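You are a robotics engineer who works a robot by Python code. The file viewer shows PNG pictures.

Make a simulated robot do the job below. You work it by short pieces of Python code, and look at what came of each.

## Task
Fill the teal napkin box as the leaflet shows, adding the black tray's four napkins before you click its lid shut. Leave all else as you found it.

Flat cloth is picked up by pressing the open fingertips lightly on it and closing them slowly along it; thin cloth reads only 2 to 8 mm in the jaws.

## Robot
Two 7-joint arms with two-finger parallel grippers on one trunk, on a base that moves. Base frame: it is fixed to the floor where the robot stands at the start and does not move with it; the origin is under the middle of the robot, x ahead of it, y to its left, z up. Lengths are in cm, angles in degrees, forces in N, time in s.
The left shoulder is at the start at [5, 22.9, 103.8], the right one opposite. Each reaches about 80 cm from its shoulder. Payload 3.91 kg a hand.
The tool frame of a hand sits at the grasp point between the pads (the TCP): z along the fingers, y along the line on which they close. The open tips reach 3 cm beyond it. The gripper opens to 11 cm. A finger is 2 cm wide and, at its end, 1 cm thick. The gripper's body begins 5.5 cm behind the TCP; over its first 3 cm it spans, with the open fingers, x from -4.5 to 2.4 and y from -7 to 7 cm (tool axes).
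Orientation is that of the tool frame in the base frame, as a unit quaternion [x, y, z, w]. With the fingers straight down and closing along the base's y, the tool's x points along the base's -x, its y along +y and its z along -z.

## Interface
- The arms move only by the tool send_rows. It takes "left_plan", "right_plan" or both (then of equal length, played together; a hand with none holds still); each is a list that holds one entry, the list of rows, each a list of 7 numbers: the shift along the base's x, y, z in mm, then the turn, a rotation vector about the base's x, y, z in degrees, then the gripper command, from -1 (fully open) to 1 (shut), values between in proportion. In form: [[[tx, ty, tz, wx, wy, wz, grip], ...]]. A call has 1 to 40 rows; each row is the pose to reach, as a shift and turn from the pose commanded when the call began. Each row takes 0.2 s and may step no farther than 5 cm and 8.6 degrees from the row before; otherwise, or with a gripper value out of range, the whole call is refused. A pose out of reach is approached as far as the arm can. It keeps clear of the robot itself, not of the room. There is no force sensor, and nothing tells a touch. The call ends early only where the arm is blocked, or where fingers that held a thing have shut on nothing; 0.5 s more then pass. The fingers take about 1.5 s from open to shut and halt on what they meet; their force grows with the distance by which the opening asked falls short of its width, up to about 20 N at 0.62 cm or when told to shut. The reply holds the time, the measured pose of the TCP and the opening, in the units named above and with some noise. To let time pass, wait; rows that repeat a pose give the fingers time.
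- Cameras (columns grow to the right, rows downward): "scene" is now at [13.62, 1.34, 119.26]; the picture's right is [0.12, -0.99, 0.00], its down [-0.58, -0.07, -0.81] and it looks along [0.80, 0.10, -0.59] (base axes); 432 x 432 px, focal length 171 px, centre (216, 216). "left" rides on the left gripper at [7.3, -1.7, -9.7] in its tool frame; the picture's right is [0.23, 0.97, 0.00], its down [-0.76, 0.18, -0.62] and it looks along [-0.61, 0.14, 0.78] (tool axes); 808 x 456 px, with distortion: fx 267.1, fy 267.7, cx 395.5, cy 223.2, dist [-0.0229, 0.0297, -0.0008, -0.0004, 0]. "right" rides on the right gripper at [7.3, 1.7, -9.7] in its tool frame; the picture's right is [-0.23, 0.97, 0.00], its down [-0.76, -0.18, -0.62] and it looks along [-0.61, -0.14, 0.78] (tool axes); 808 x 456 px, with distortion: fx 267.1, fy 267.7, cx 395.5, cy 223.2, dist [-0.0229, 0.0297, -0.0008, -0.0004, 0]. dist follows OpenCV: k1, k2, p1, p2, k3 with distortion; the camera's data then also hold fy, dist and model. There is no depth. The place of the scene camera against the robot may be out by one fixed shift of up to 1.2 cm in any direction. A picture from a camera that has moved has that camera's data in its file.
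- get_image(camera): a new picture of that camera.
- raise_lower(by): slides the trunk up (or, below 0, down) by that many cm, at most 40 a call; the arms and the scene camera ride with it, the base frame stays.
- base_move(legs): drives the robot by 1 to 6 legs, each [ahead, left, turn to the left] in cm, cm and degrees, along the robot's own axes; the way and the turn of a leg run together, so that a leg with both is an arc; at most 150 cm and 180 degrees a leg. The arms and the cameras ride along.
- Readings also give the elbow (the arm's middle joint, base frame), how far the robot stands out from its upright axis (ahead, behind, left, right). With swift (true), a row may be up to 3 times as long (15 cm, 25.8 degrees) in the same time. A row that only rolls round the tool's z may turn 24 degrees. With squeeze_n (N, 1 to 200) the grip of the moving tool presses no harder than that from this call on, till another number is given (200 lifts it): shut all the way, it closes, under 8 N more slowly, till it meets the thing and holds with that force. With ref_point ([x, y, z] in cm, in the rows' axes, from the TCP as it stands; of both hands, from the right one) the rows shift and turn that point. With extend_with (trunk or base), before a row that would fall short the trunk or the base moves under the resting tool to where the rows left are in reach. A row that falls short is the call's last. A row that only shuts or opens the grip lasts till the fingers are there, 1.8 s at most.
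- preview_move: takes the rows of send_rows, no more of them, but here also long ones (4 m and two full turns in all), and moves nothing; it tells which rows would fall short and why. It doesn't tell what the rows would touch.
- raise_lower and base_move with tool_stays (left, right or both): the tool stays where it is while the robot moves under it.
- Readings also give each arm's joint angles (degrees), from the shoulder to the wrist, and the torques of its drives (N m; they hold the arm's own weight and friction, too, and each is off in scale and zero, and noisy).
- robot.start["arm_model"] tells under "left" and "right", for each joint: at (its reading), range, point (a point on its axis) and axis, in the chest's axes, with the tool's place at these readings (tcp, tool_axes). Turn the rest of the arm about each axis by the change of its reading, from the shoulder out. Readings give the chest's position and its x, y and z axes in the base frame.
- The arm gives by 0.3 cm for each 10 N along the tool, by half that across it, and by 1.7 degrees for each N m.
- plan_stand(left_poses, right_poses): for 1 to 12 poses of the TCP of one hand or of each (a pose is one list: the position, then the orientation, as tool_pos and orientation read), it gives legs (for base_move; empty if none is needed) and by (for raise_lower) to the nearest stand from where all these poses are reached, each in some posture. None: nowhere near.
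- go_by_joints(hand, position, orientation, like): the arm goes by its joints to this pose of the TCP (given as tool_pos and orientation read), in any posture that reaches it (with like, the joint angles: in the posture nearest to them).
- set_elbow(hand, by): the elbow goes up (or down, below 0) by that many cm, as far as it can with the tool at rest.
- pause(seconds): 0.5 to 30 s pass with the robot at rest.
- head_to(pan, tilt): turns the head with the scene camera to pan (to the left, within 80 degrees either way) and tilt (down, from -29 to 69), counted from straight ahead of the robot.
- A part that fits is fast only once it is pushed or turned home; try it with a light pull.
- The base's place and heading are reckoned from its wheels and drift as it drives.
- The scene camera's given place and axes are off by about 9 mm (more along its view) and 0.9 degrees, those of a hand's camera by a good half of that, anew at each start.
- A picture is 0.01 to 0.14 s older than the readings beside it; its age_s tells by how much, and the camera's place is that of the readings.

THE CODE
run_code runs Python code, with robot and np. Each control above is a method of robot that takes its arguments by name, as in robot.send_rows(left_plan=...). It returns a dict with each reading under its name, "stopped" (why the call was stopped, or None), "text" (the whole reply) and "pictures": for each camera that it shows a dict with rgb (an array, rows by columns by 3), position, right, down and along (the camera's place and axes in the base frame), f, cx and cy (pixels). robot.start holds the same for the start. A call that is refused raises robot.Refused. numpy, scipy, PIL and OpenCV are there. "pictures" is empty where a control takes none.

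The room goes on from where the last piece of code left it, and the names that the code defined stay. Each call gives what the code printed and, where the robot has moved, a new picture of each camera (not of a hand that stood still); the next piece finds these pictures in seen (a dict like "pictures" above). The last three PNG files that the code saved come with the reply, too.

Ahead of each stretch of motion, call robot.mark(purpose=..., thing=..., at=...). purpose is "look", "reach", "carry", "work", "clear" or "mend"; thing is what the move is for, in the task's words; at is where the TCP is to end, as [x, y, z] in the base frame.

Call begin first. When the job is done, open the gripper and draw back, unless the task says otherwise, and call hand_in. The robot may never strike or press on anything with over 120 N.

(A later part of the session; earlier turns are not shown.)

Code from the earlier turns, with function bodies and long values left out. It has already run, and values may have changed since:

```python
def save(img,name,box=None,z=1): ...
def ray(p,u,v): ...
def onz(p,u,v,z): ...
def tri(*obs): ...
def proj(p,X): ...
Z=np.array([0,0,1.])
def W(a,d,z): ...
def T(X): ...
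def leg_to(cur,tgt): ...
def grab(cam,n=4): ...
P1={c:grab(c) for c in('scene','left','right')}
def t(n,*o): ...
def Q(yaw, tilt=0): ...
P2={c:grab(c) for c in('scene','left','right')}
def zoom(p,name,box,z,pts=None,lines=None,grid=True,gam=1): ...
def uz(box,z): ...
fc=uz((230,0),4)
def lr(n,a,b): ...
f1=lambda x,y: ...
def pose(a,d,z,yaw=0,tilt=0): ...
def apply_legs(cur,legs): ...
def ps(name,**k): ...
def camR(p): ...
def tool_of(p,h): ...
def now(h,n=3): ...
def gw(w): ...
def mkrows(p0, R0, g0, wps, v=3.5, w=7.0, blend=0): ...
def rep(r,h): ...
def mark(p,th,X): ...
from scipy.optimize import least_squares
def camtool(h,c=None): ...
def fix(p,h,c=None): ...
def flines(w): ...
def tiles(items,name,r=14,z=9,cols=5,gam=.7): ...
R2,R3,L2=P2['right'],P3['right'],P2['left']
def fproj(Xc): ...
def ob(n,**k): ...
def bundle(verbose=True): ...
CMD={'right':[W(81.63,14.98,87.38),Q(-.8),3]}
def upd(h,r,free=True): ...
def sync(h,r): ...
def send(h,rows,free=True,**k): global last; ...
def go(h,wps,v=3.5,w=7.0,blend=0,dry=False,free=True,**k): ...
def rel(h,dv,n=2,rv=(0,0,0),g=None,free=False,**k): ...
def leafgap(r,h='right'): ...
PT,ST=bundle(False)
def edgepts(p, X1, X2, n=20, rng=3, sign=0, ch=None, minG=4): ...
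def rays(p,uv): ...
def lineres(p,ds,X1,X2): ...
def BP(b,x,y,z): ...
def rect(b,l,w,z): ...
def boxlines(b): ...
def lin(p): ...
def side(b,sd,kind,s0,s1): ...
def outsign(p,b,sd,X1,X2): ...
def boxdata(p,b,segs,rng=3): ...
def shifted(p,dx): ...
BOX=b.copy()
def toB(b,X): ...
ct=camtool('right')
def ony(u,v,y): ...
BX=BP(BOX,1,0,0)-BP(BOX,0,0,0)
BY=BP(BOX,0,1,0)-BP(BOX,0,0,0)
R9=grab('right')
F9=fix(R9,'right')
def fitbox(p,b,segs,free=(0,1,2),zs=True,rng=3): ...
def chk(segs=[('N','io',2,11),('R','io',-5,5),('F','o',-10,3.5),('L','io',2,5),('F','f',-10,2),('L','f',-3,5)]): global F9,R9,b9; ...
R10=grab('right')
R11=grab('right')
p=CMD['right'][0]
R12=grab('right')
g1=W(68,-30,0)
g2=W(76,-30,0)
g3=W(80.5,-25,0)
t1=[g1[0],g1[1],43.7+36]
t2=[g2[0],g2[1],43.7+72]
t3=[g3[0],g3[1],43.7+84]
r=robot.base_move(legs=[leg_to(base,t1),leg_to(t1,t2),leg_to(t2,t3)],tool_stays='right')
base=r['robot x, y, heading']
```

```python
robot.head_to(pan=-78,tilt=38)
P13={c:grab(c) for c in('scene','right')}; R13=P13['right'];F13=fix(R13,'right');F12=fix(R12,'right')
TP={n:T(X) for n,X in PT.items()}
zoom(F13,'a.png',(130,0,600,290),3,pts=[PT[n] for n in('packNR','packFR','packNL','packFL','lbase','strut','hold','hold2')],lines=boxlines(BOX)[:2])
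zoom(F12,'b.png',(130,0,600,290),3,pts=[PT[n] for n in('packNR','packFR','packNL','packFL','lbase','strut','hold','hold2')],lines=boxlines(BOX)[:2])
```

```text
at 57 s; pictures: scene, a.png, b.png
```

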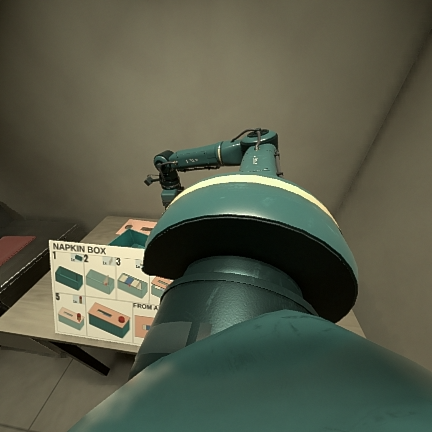

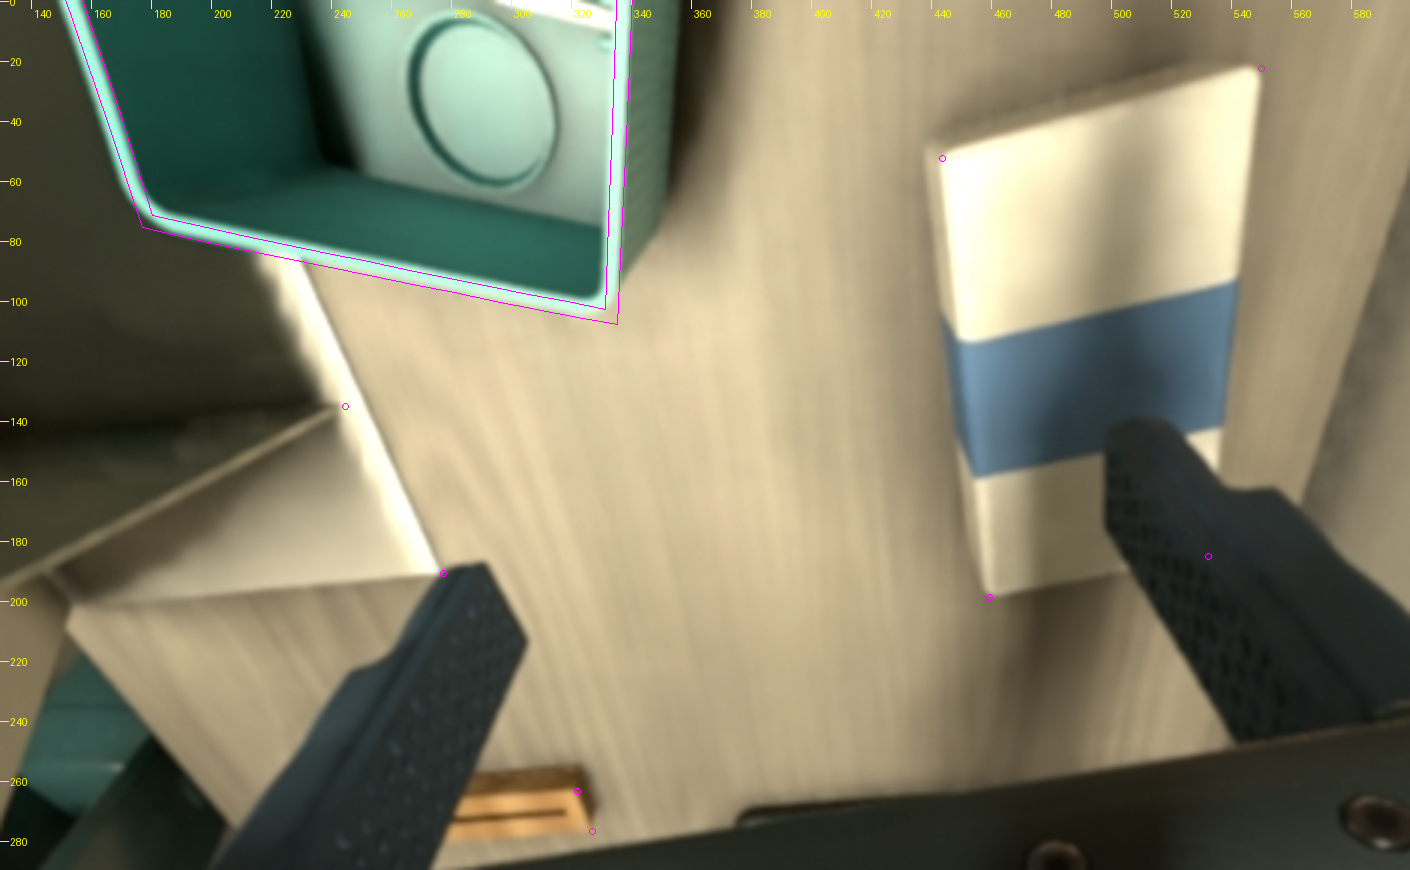

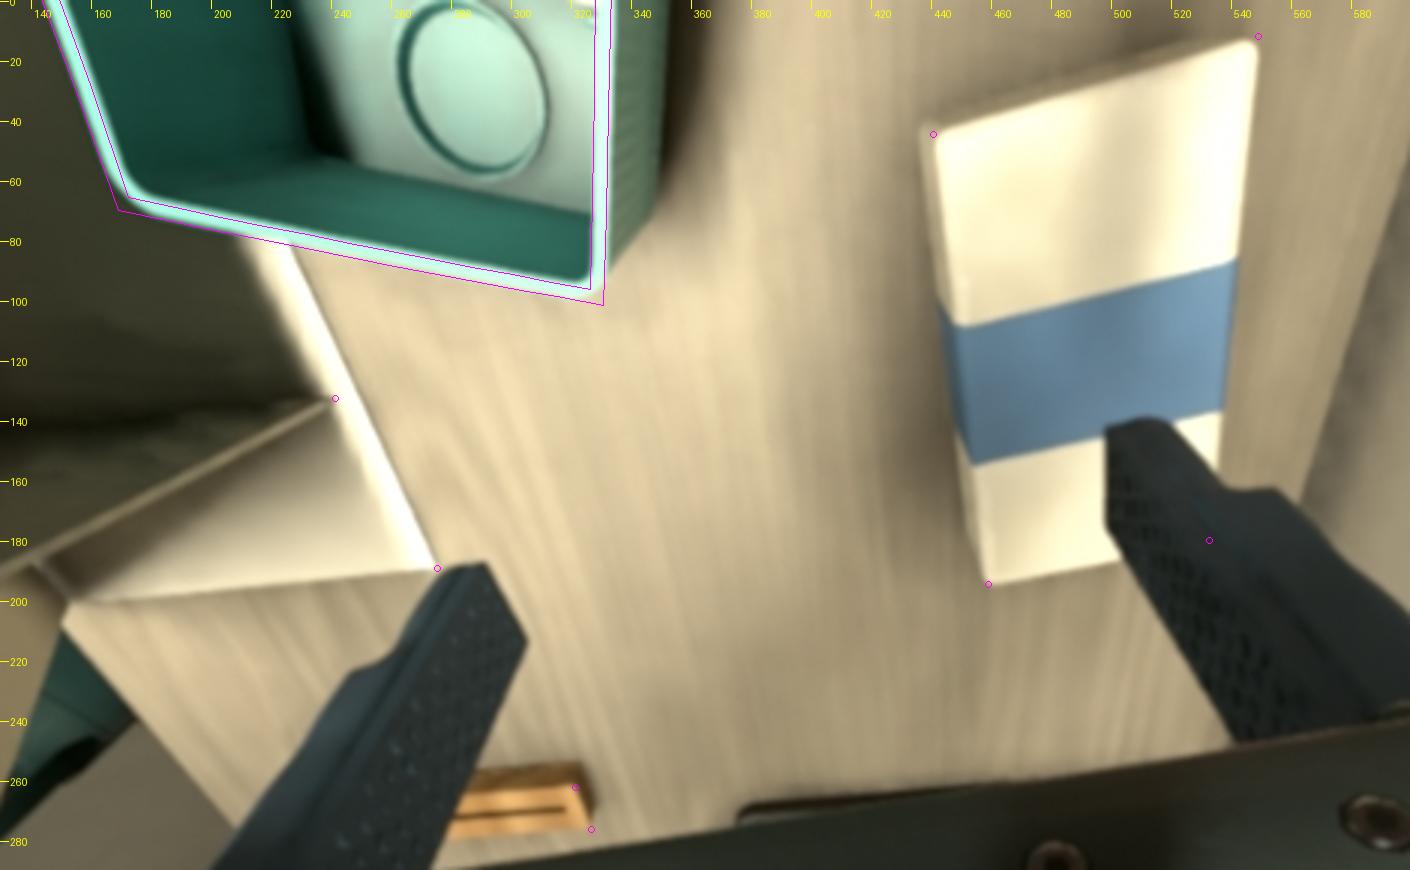

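```python
mark('reach','banded napkin pack',W(58.35,48.35,86.7))
go('right',[(W(58.35,48.35,91),Q(-84.4)),(W(58.35,48.35,86.5),)],dry=True)
go('right',[(W(58.35,48.35,94),Q(-84.4)),(W(58.35,48.35,90),)],blend=.7)
R14=grab('right');F14=fix(R14,'right')
PK=np.array([58.35,48.35,5.6,16.5,9.3,0,84.6,79.85])
zoom(F14,'a.png',(200,0,620,290),3.3,lines=[rect(PK,16.5,9.3,84.6),rect(PK,5,9.3,84.6)])
```

```text
8 every row is in reach
right at [58.28 48.15 89.8 ] rot(a,d,z) [ -0.05  -0.12 -84.3 ] grip 10.97 elbow [ 75.86  28.37 123.68] 
  q [47.2, 82.1, -84.2, 49.7, -68.4, 59.2, -49.6] tq [7.4, 15.32, 3.32, -1.02, -0.14, -0.17, -0.03] chest z 127.72 stopped: None
  meas-cmd [-0.07 -0.2  -0.2 ] [-0.1  -0.05  0.1 ]
at 59 s; pictures: scene, right, a.png
```

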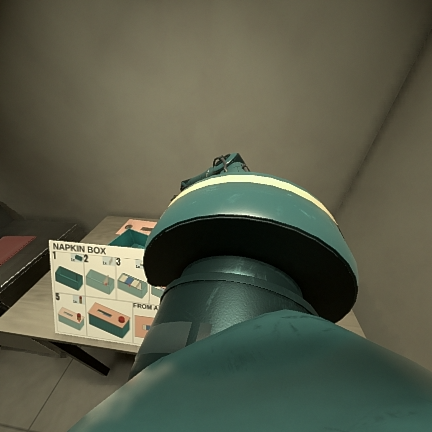

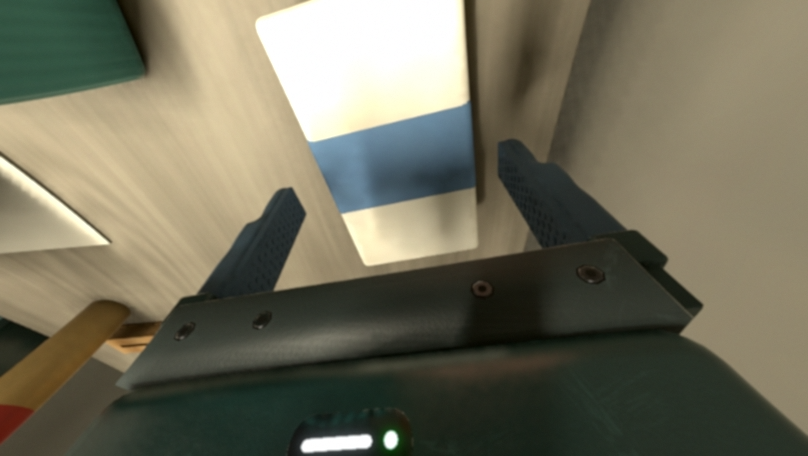

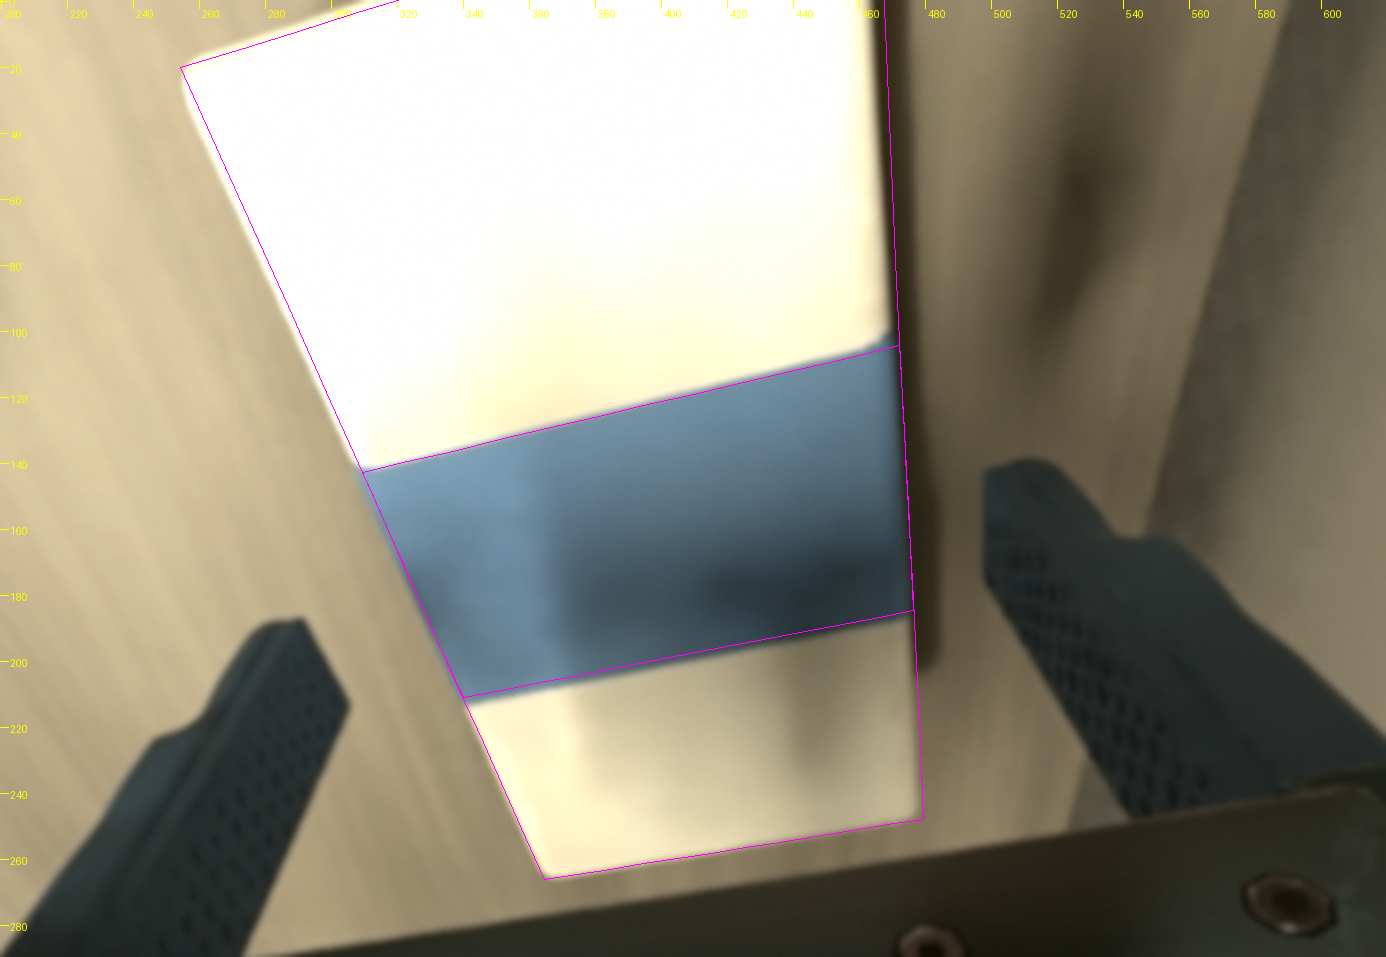

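```python
go('right',[(W(58.4,48.3,86.5),Q(-84.2))],v=1.8)
rel('right',(0,0,0),n=1,g=1)
R15=grab('right')
mark('carry','banded napkin pack',BP(BOX,-3.2,0,90.6))
go('right',[(W(58.4,48.3,92),)],v=2)
R16=grab('right')
zoom(R15,'a.png',(150,0,650,290),2.4);zoom(R16,'b.png',(150,0,650,290),2.4)
```

```text
right at [58.38 48.2  86.69] rot(a,d,z) [  0.    0.  -84.3] grip 10.97 elbow [ 74.2  28.3 121.7] 
  q [43.5, 77.1, -84.5, 42.9, -64.6, 56.6, -53.3] tq [8.0, 15.77, 2.58, -1.26, -0.08, -0.15, -0.03] chest z 127.72 stopped: None
  meas-cmd [-0.02 -0.1   0.19] [ 0.  -0.  -0.1]
right at [58.37 48.21 86.68] rot(a,d,z) [  0.    0.  -84.3] grip 9.31 elbow [ 74.2  28.3 121.7] 
  q [43.5, 77.1, -84.4, 42.9, -64.6, 56.6, -53.3] tq [7.84, 15.77, 2.99, -1.39, -0.06, -0.14, -0.03] chest z 127.72 stopped: None
  meas-cmd [-0.03 -0.05  0.12] [ 0.   -0.   -0.07]
right at [58.48 48.39 91.85] rot(a,d,z) [  0.07  -0.16 -84.45] grip 9.31 elbow [ 76.57  28.88 124.61] 
  q [48.2, 84.6, -82.5, 52.0, -70.3, 61.4, -48.7] tq [7.83, 15.14, 3.89, -1.15, 0.09, -0.04, -0.09] chest z 127.72 stopped: None
  meas-cmd [ 0.08  0.09 -0.15] [-0.05 -0.15 -0.22]
at 62 s; pictures: scene, right, a.png, b.png
```

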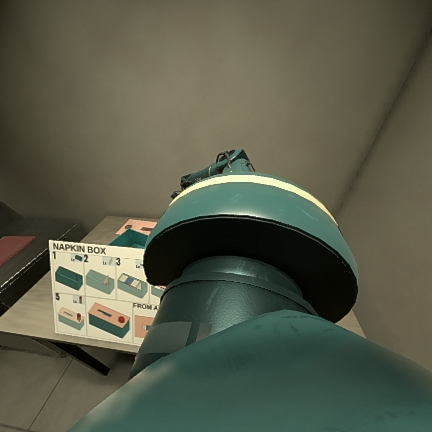

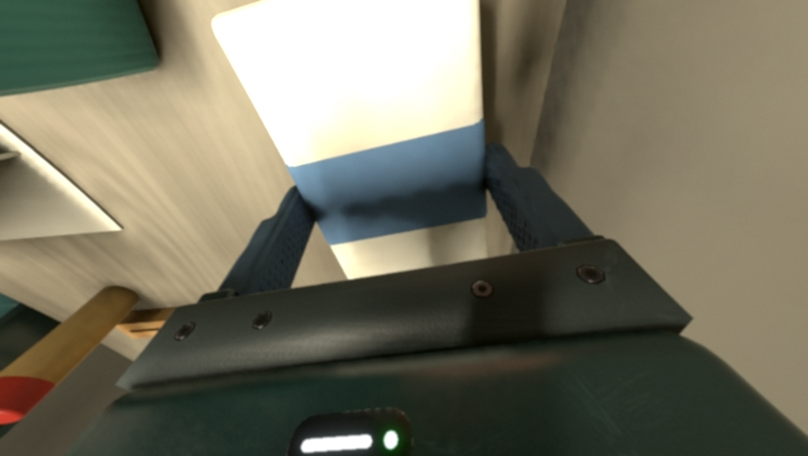

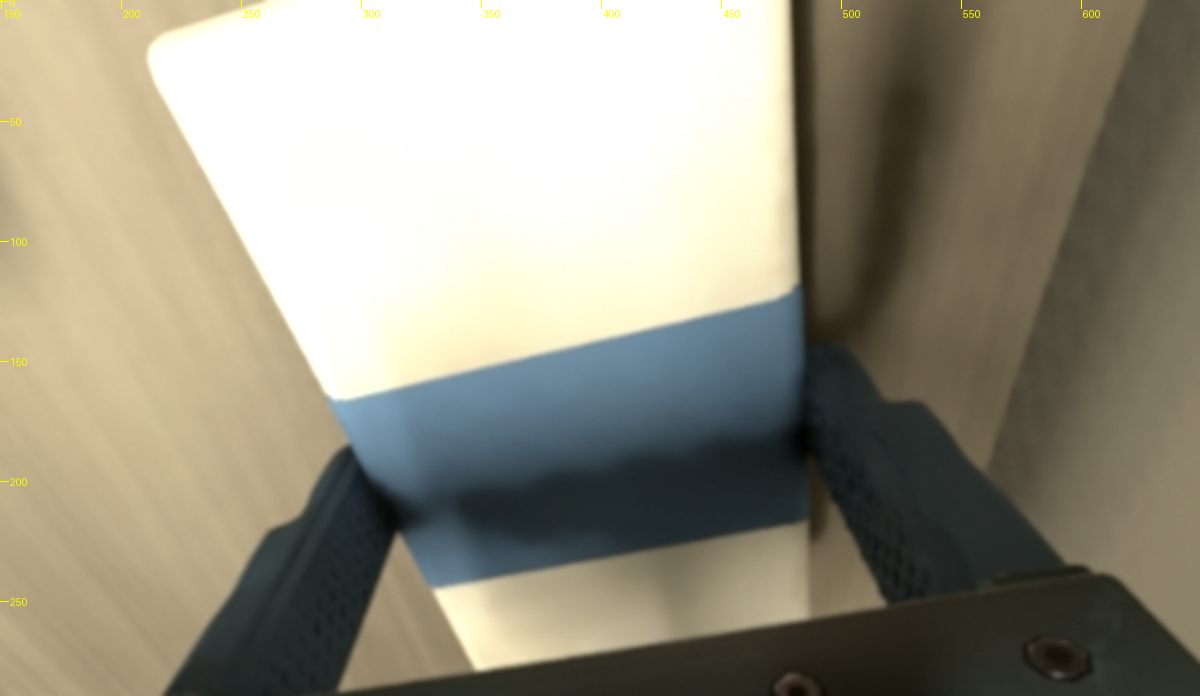

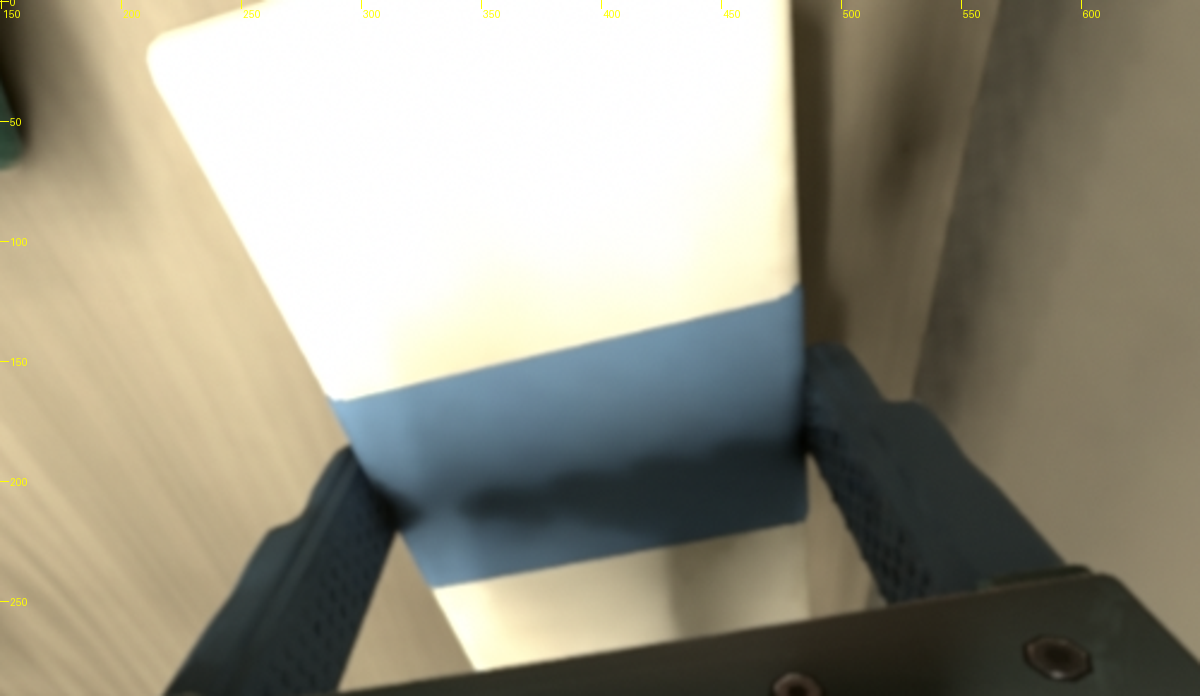

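```python
wp=[(W(58,47.5,100),Q(-86)),(BP(BOX,-3.15,0,100),Q(BOX[2]-90)),(BP(BOX,-3.15,0,97.6),)]
go('right',wp+[(BP(BOX,-3.15,0,88),)],dry=True)
go('right',wp,v=3,blend=.8);leafgap(last)
R17=grab('right');F17=fix(R17,'right')
zoom(F17,'a.png',(150,0,650,290),2.8,lines=boxlines(BOX)[:2],gam=.8)
def onx(u,v,x):
    o,d=ray(ct,u,v); return o+d*(x-o[0])/d[0]
for x in(.6,.8,1.): print(x,onx(459,181,x),onx(448.5,181,x),onx(440,156,x),onx(466,205,x),onx(486,252,x))
```

```text
15 every row is in reach
right at [36.05 32.03 97.55] rot(a,d,z) [   0.07   -0.17 -107.87] grip 9.31 elbow [ 65.39  25.74 121.91] 
  q [66.2, 62.0, -73.5, 59.7, -97.2, 80.6, 9.4] tq [16.58, 7.06, 4.96, 1.66, 0.04, -0.12, -0.11] chest z 127.76 stopped: None
  meas-cmd [-0.15  0.23 -0.05] [-0.08 -0.14 -0.02]
shoulder [ 77.81  -2.   127.76] reach 55.1 axis gaps upper/fore 17.8 18.8
0.6 [0.6  3.16 0.71] [0.6  2.72 0.89] [0.6  2.68 3.52] [ 0.6   3.09 -1.11] [ 0.6   3.19 -3.71]
0.8 [0.8  3.12 0.39] [0.8  2.69 0.56] [0.8  2.65 3.11] [ 0.8   3.05 -1.38] [ 0.8   3.14 -3.89]
1.0 [1.   3.07 0.06] [1.   2.66 0.23] [1.   2.63 2.7 ] [ 1.    3.01 -1.65] [ 1.    3.1  -4.08]
at 65 s; pictures: scene, right, a.png
```

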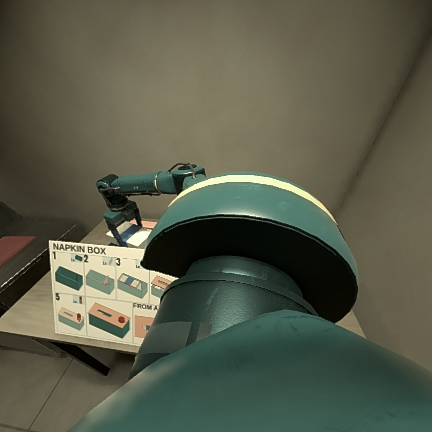

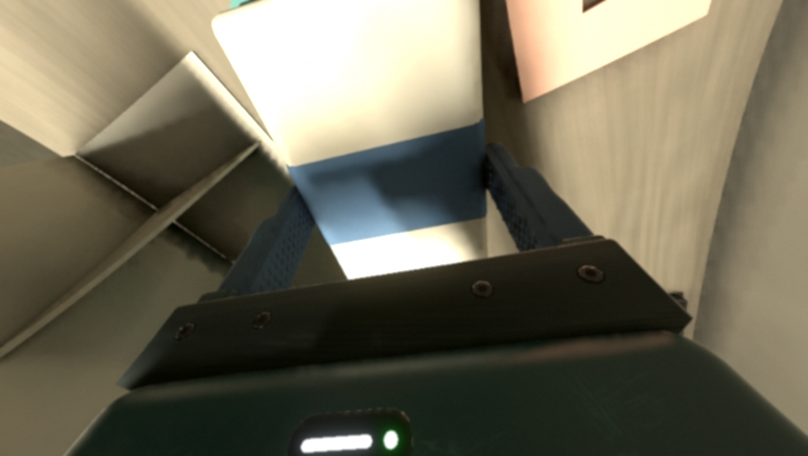

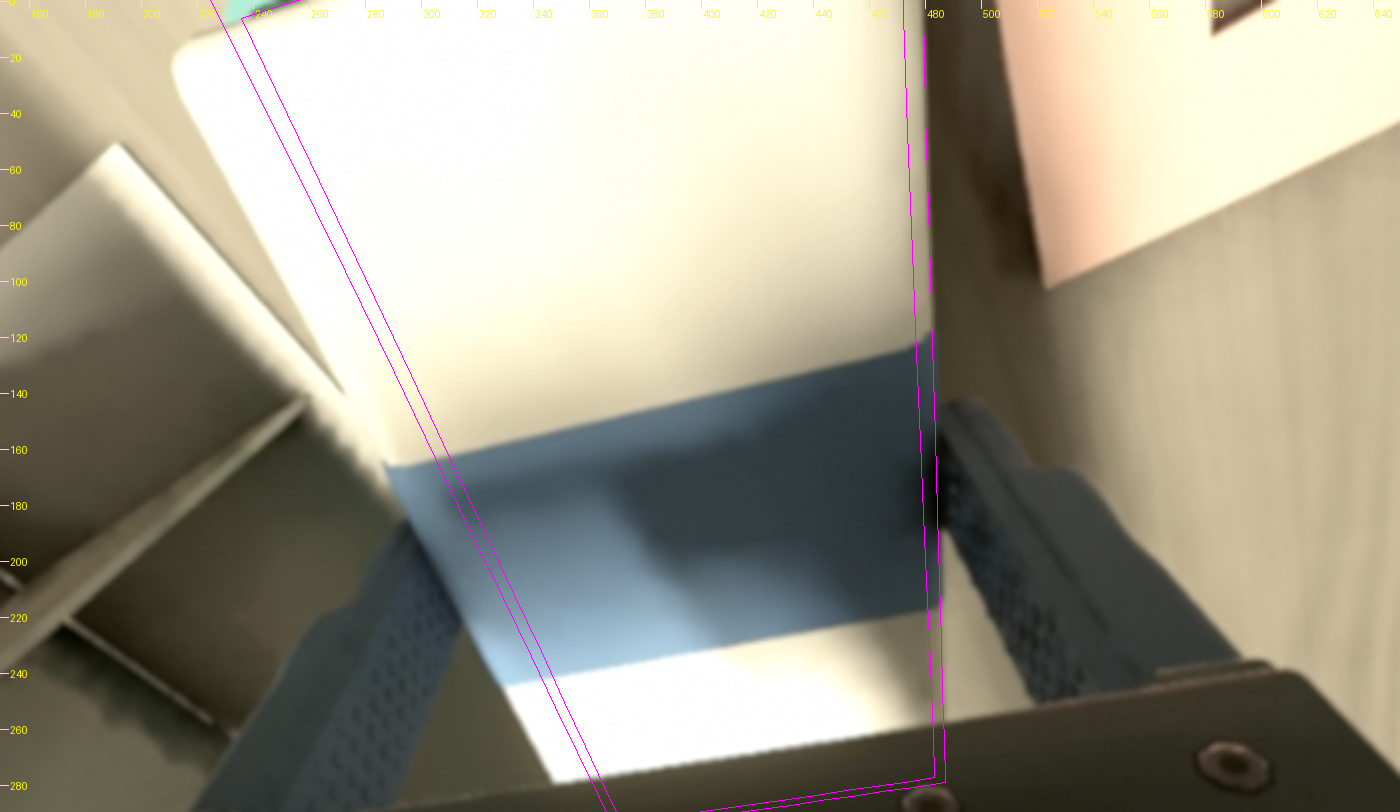

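```python
go('right',[(BP(BOX,-3.25,-.1,93.3),)],v=1.6)
R18=grab('right');F18=fix(R18,'right')
b9=BOX.copy()
chk([('N','io',-11,-5.5),('F','io',-9,-5.5),('L','io',-5,-3.5)])
zoom(F9,'a.png',(150,0,650,290),2.8,lines=boxlines(b9)[:2],gam=.8)
```

```text
right at [35.93 31.89 93.28] rot(a,d,z) [   0.07   -0.17 -107.71] grip 9.31 elbow [ 63.9   24.89 120.07] 
  q [62.3, 58.7, -74.0, 54.7, -97.0, 75.5, 7.5] tq [17.49, 8.18, 4.41, 1.45, -0.1, -0.06, -0.03] chest z 127.76 stopped: None
  meas-cmd [-0.14  0.16 -0.02] [-0.07 -0.11  0.14]
box [ 44.39  29.15 -17.8 ] cam dz -0.01 rms 0.44 12
tcp [-8.95  0.18 93.32] [  0.08  -0.06 -89.9 ]
at 67 s; pictures: scene, right, a.png
```

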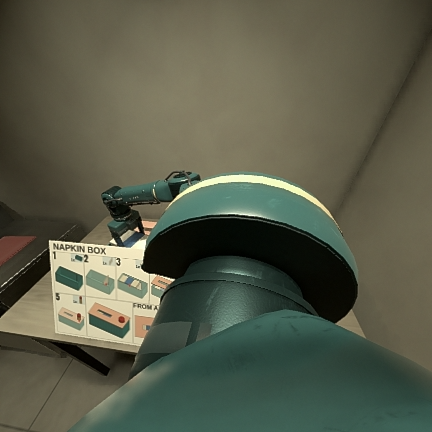

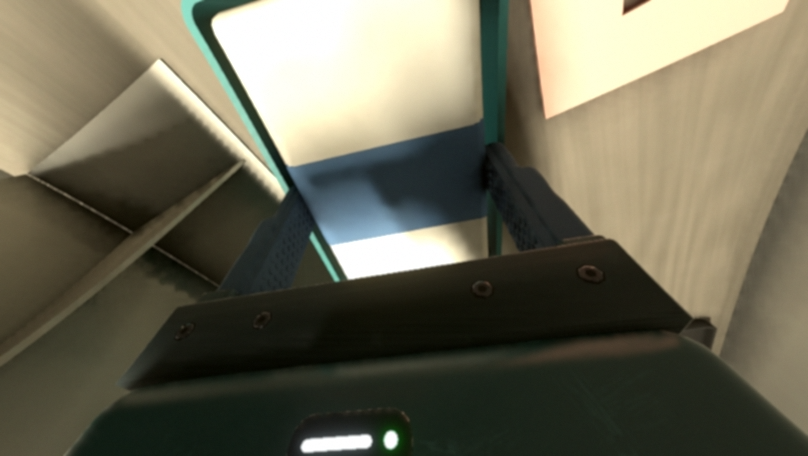

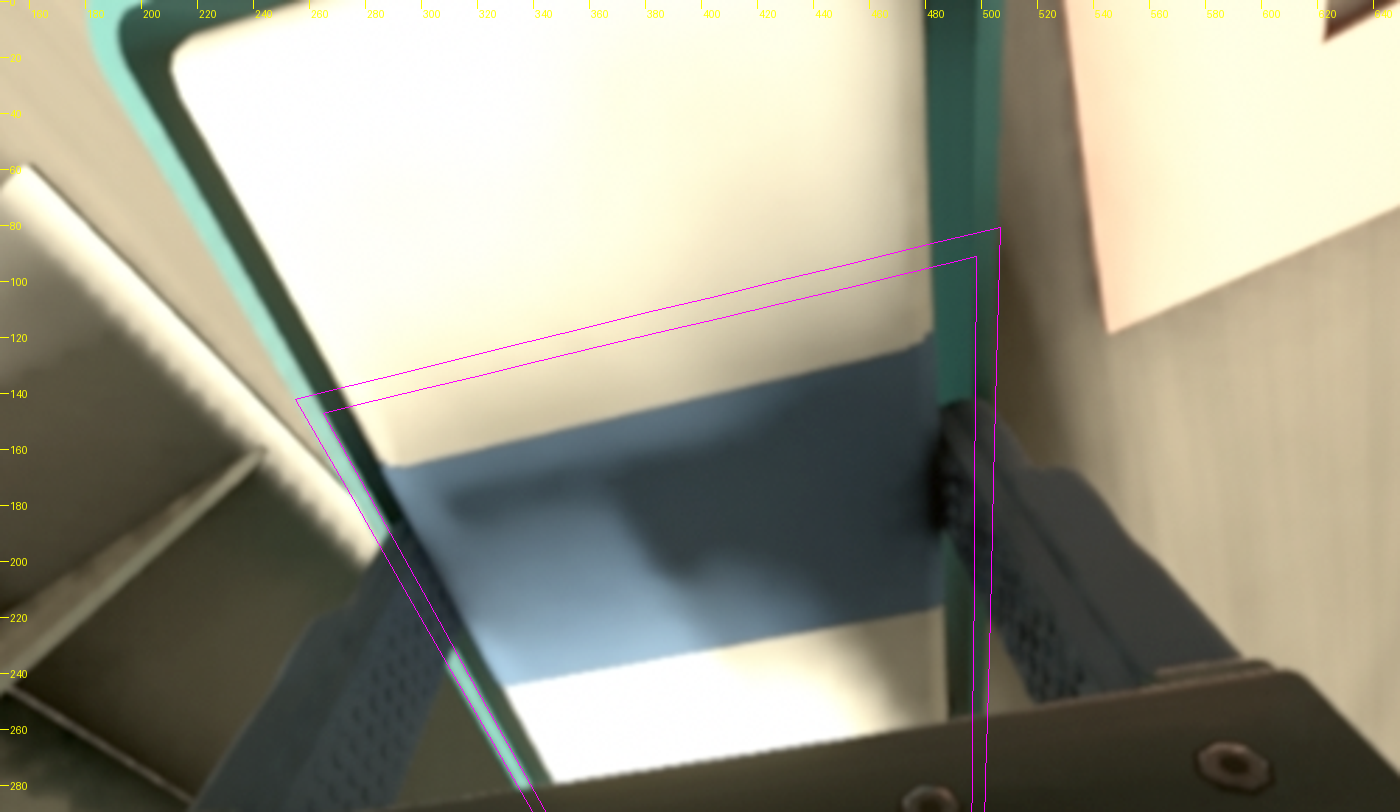

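```python
def fitbox(p,b,segs,rng=3):
    b=b.copy(); b00=b.copy(); dz=0
    for it in range(3):
        dd=boxdata(shifted(p,dz*Z),b,segs,rng)
        def res(x):
            q=b.copy(); q[:3]=x[:-1]
            return np.concatenate([lineres(shifted(p,x[-1]*Z),ds,*side(q,sd,k,s0,s1)) for _,sd,k,s0,s1,ds in dd]+[[x[-1]*3],(x[:3]-b00[:3])*.5])
        sol=least_squares(res,np.r_[b[:3],dz],loss='soft_l1',f_scale=.4); b[:3]=sol.x[:-1]; dz=sol.x[-1]
    print('box',b[:3],'cam dz',round(dz,2),'rms',np.sqrt(np.mean(sol.fun**2)).round(2),len(sol.fun)); return b,dz
b9=BOX.copy()
sg=[('N','io',-11,-4.8),('F','io',-10,-4.8),('N','io',-1.5,2)]
chk(sg)
y=toB(b9,tool_of(R9,'right')[0])[1]; print(y)
assert abs(y)<.4
rows=[list(map(float,np.r_[(-y*BY-dz_*Z)*10,0,0,0,1])) for dz_ in(.1,.4,1.0,1.7,2.3,2.75)]
send('right',rows,free=False)
chk([('N','io',-11,-4.8),('F','io',-10,-4.8)])
zoom(F9,'a.png',(120,0,650,290),2.6,lines=boxlines(b9)[:2],gam=.8)
```

```text
box [ 39.18  30.8  -17.78] cam dz 0.04 rms 0.29 38
tcp [-3.48  0.2  93.36] [  0.08  -0.06 -89.92]
0.20282731098061335
right at [36.1  31.64 90.61] rot(a,d,z) [   0.07   -0.17 -107.71] grip 9.31 elbow [ 63.53  24.26 119.01] 
  q [59.7, 56.8, -74.3, 52.3, -96.8, 72.3, 6.9] tq [16.87, 8.09, 4.32, 1.36, -0.08, -0.16, -0.01] chest z 127.76 stopped: None
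  meas-cmd [0.12 0.07 0.06] [-0.06 -0.09  0.12]
box [ 39.16  30.73 -17.84] cam dz 0.06 rms 0.09 32
tcp [-3.   -0.07 90.61] [  0.02  -0.06 -89.88]
at 68 s; pictures: scene, right, a.png
```

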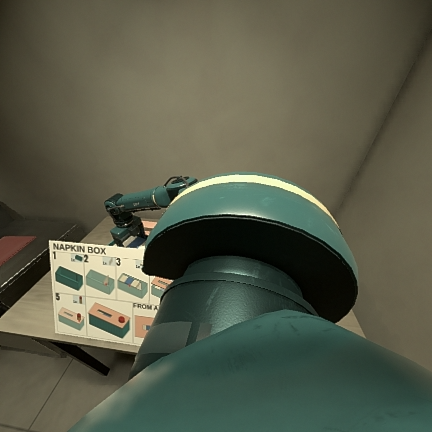

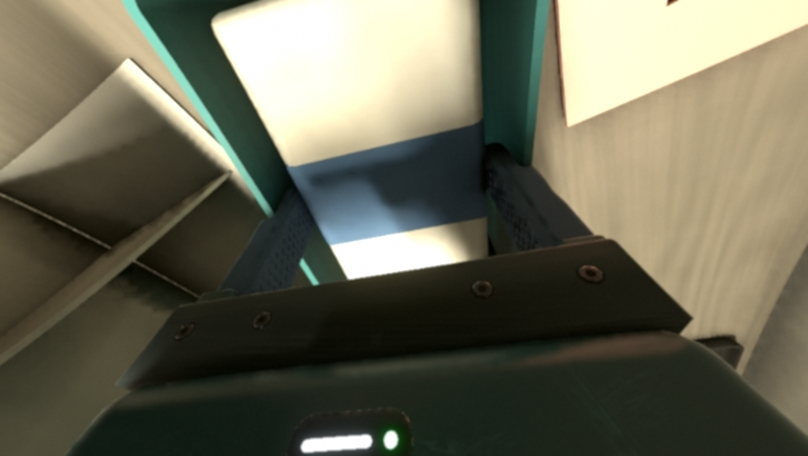

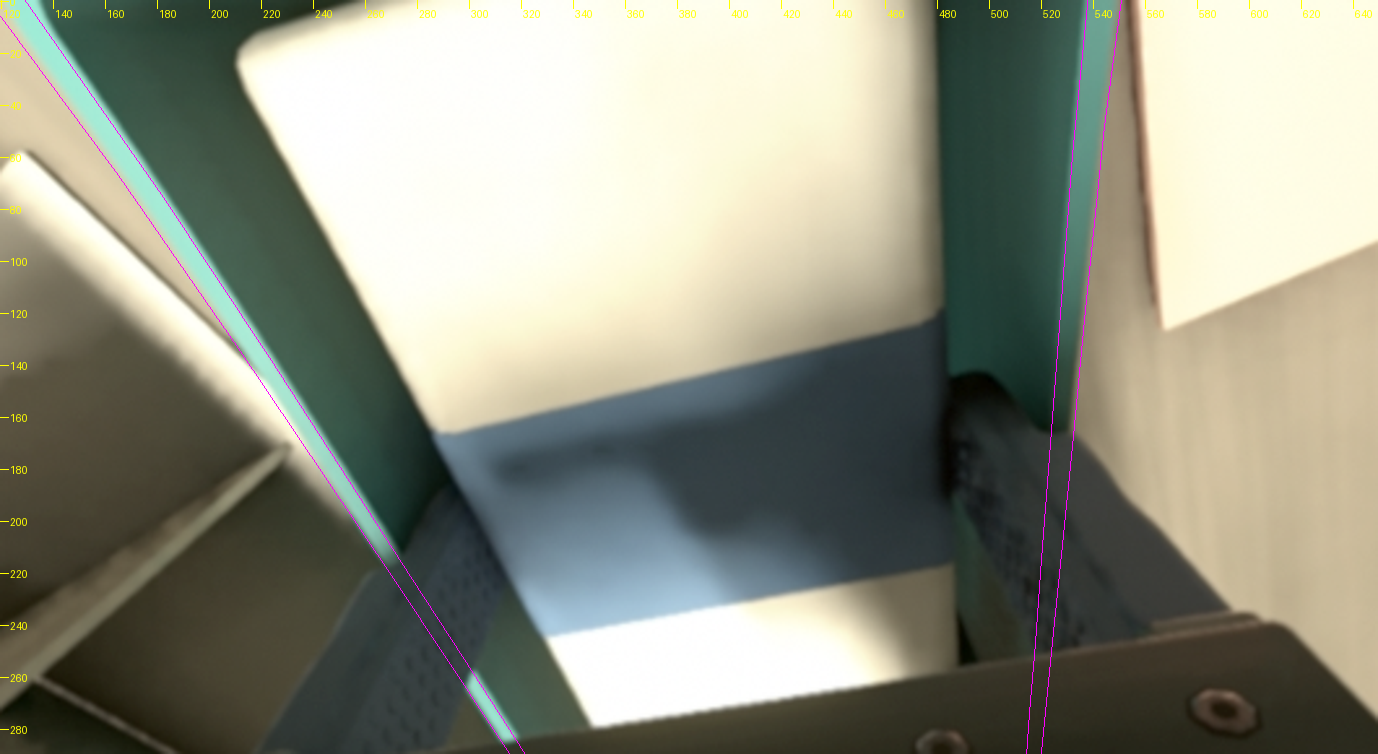

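```python
mark('clear','banded napkin pack',CMD['right'][0])
rel('right',.05*BY-.1*Z,n=1,g=gw(9.68))
R19=grab('right')
```

```text
right at [36.05 31.71 90.52] rot(a,d,z) [   0.      0.   -107.71] grip 9.61 elbow [ 63.53  24.26 119.01] 
  q [59.7, 56.6, -74.2, 51.8, -96.8, 72.2, 6.6] tq [14.88, 7.06, 3.95, 1.21, -0.04, -0.2, -0.05] chest z 127.76 stopped: None
  meas-cmd [0.06 0.09 0.07] [0.03 0.05 0.12]
at 69 s; pictures: scene
```

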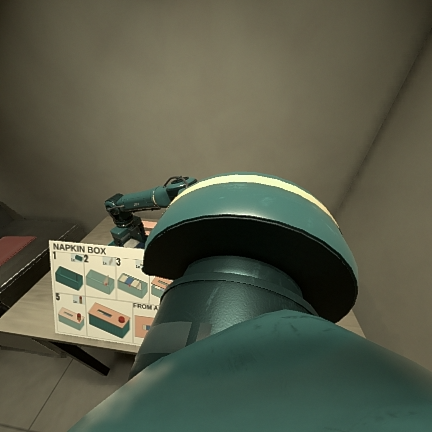

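```python
F19=fix(R19,'right')
pk=np.r_[T(BP(BOX,-3.2,0,0))[:2],BOX[2]]
zoom(F19,'a.png',(120,0,650,290),2.4,lines=[rect(pk,16.5,9.3,85),rect(pk,5,9.3,85)],gam=.8)
FR2=fix(R2,'right');FL1=fix(P1['left'],'left')
for n,cs in [('NL',[(585,620),(384,686),(452,811),(638,756)]),('NR',[(347,690),(143,716),(389,819)]),('FL',[(664,826),(471,834),(492,943),(670,938)]),('FR',[(396,859),(302,997),(456,958)])]:
    c=np.array([T(onz(FR2,*fc(*q),80.5))[:2] for q in cs]); print(n,c.tolist())
zoom(L2,'b.png',(0,0,200,170),6,gam=.7)
zoom(P2['scene'],'c.png',(250,150,370,230),10,gam=.7)
```

```text
NL [[87.90318748004553, 32.41447363643777], [99.27484855604095, 33.65185465931057], [98.46362880646154, 41.99497501099801], [87.15312672463433, 40.778214643325825]]
NR [[101.28544492968616, 33.43885400891768], [112.70790944601089, 32.462126102395466], [102.2212010525537, 41.72240272964318]]
FL [[86.78324240268294, 45.69027924572855], [97.92827762482186, 43.773852132012074], [99.4164364655613, 52.10392900010063], [88.3021137516447, 54.160076122209134]]
FR [[102.8994008352026, 44.52575216616376], [113.26077159446344, 53.88780751583923], [102.08297744065187, 52.817658987588864]]
at 69 s; pictures: a.png, b.png, c.png
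```

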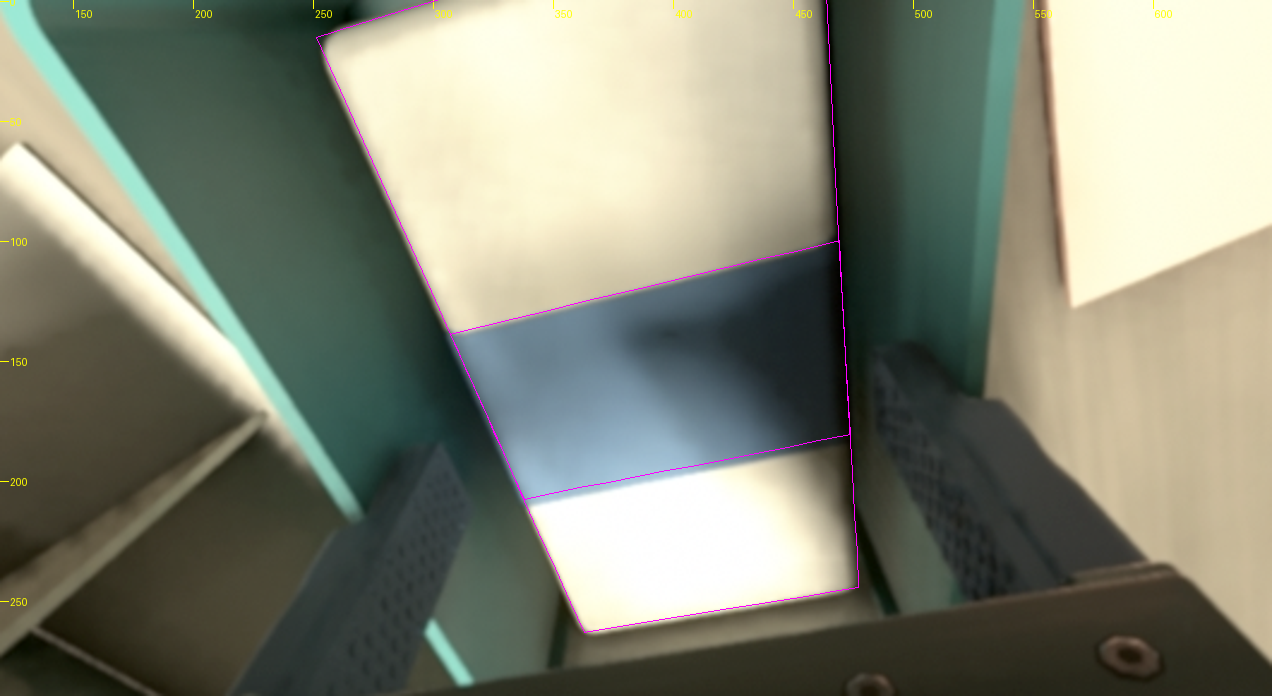

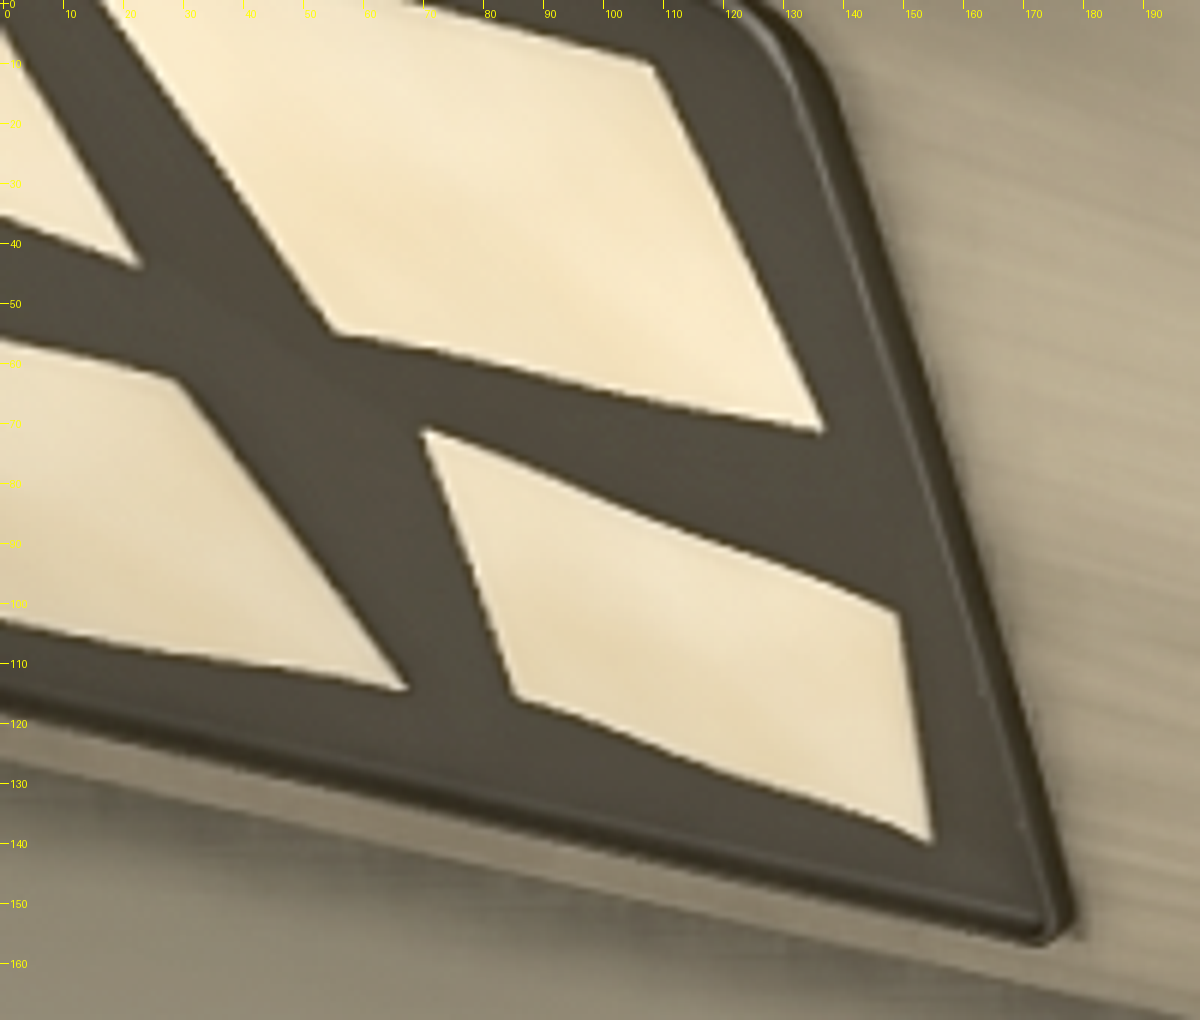

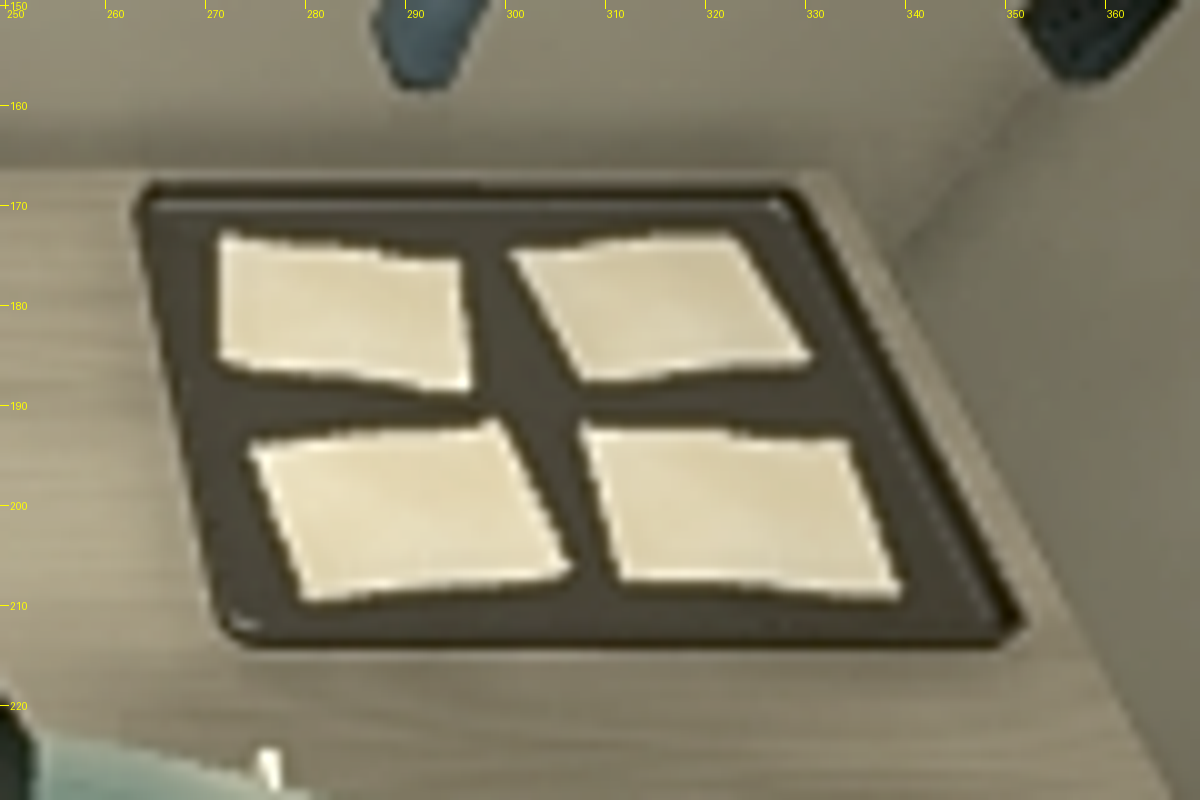

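```python
NAP={'NL':(93.2,37.2,6),'NR':(107.5,37.1,-5.5),'FL':(93.1,48.9,-10),'FR':(108.1,49.2,5.5)}
p=CMD['right'][0]
for n,(a,d,y) in NAP.items():
    print(n,end=' ');go('right',[(p+7*Z,),(W(a,d,90),Q(y-90)),(W(a,d,83),)],dry=True)
a,d,y=NAP['NL']
mark('reach','first napkin on the black tray',W(a,d,83.2))
rel('right',.3*Z,n=2,g=gw(8.6))
p=CMD['right'][0]
go('right',[(p+8*Z,None,gw(7)),(W(62,35,98),Q(-98),gw(5)),(W(a-2,d,93),Q(y-90)),(W(a,d,86),)],blend=1)
R20=grab('right');F20=fix(R20,'right')
zoom(F20,'a.png',(200,0,620,290),3.3,lines=[rect(NAP[n],11.4,8.4,80.4) for n in NAP],gam=.8)
```

```text
NL 22 every row is in reach
NR 26 every row is in reach
FL 23 every row is in reach
FR 27 right hand would fall short: row 24, 25, 26, 27 (row 24: the arm is stretched; short by 0.3 cm and 0.0 degrees; the last pose is in reach with the trunk moved by -15.0 cm; with extend_with the robot looks for a place from which the rows are in reach)
right at [36.14 31.66 90.81] rot(a,d,z) [   0.12   -0.05 -107.87] grip 8.59 elbow [ 63.69  24.23 118.87] 
  q [59.9, 57.0, -74.2, 52.5, -96.9, 72.6, 6.9] tq [17.0, 7.96, 4.25, 1.3, -0.06, -0.04, -0.05] chest z 127.76 stopped: None
  meas-cmd [0.14 0.05 0.06] [ 0.06 -0.06 -0.04]
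right at [93.22 36.94 86.12] rot(a,d,z) [ -0.23   0.09 -84.05] grip 5.19 elbow [ 99.25  20.56 129.26] 
  q [80.0, 130.8, -140.2, 84.9, -70.0, 34.2, -70.9] tq [-9.89, 2.67, 2.9, -0.63, 0.1, -0.15, -0.01] chest z 127.68 stopped: None
  meas-cmd [ 0.02 -0.26  0.12] [-0.1   0.21 -0.05]
at 74 s; pictures: scene, right, a.png
```

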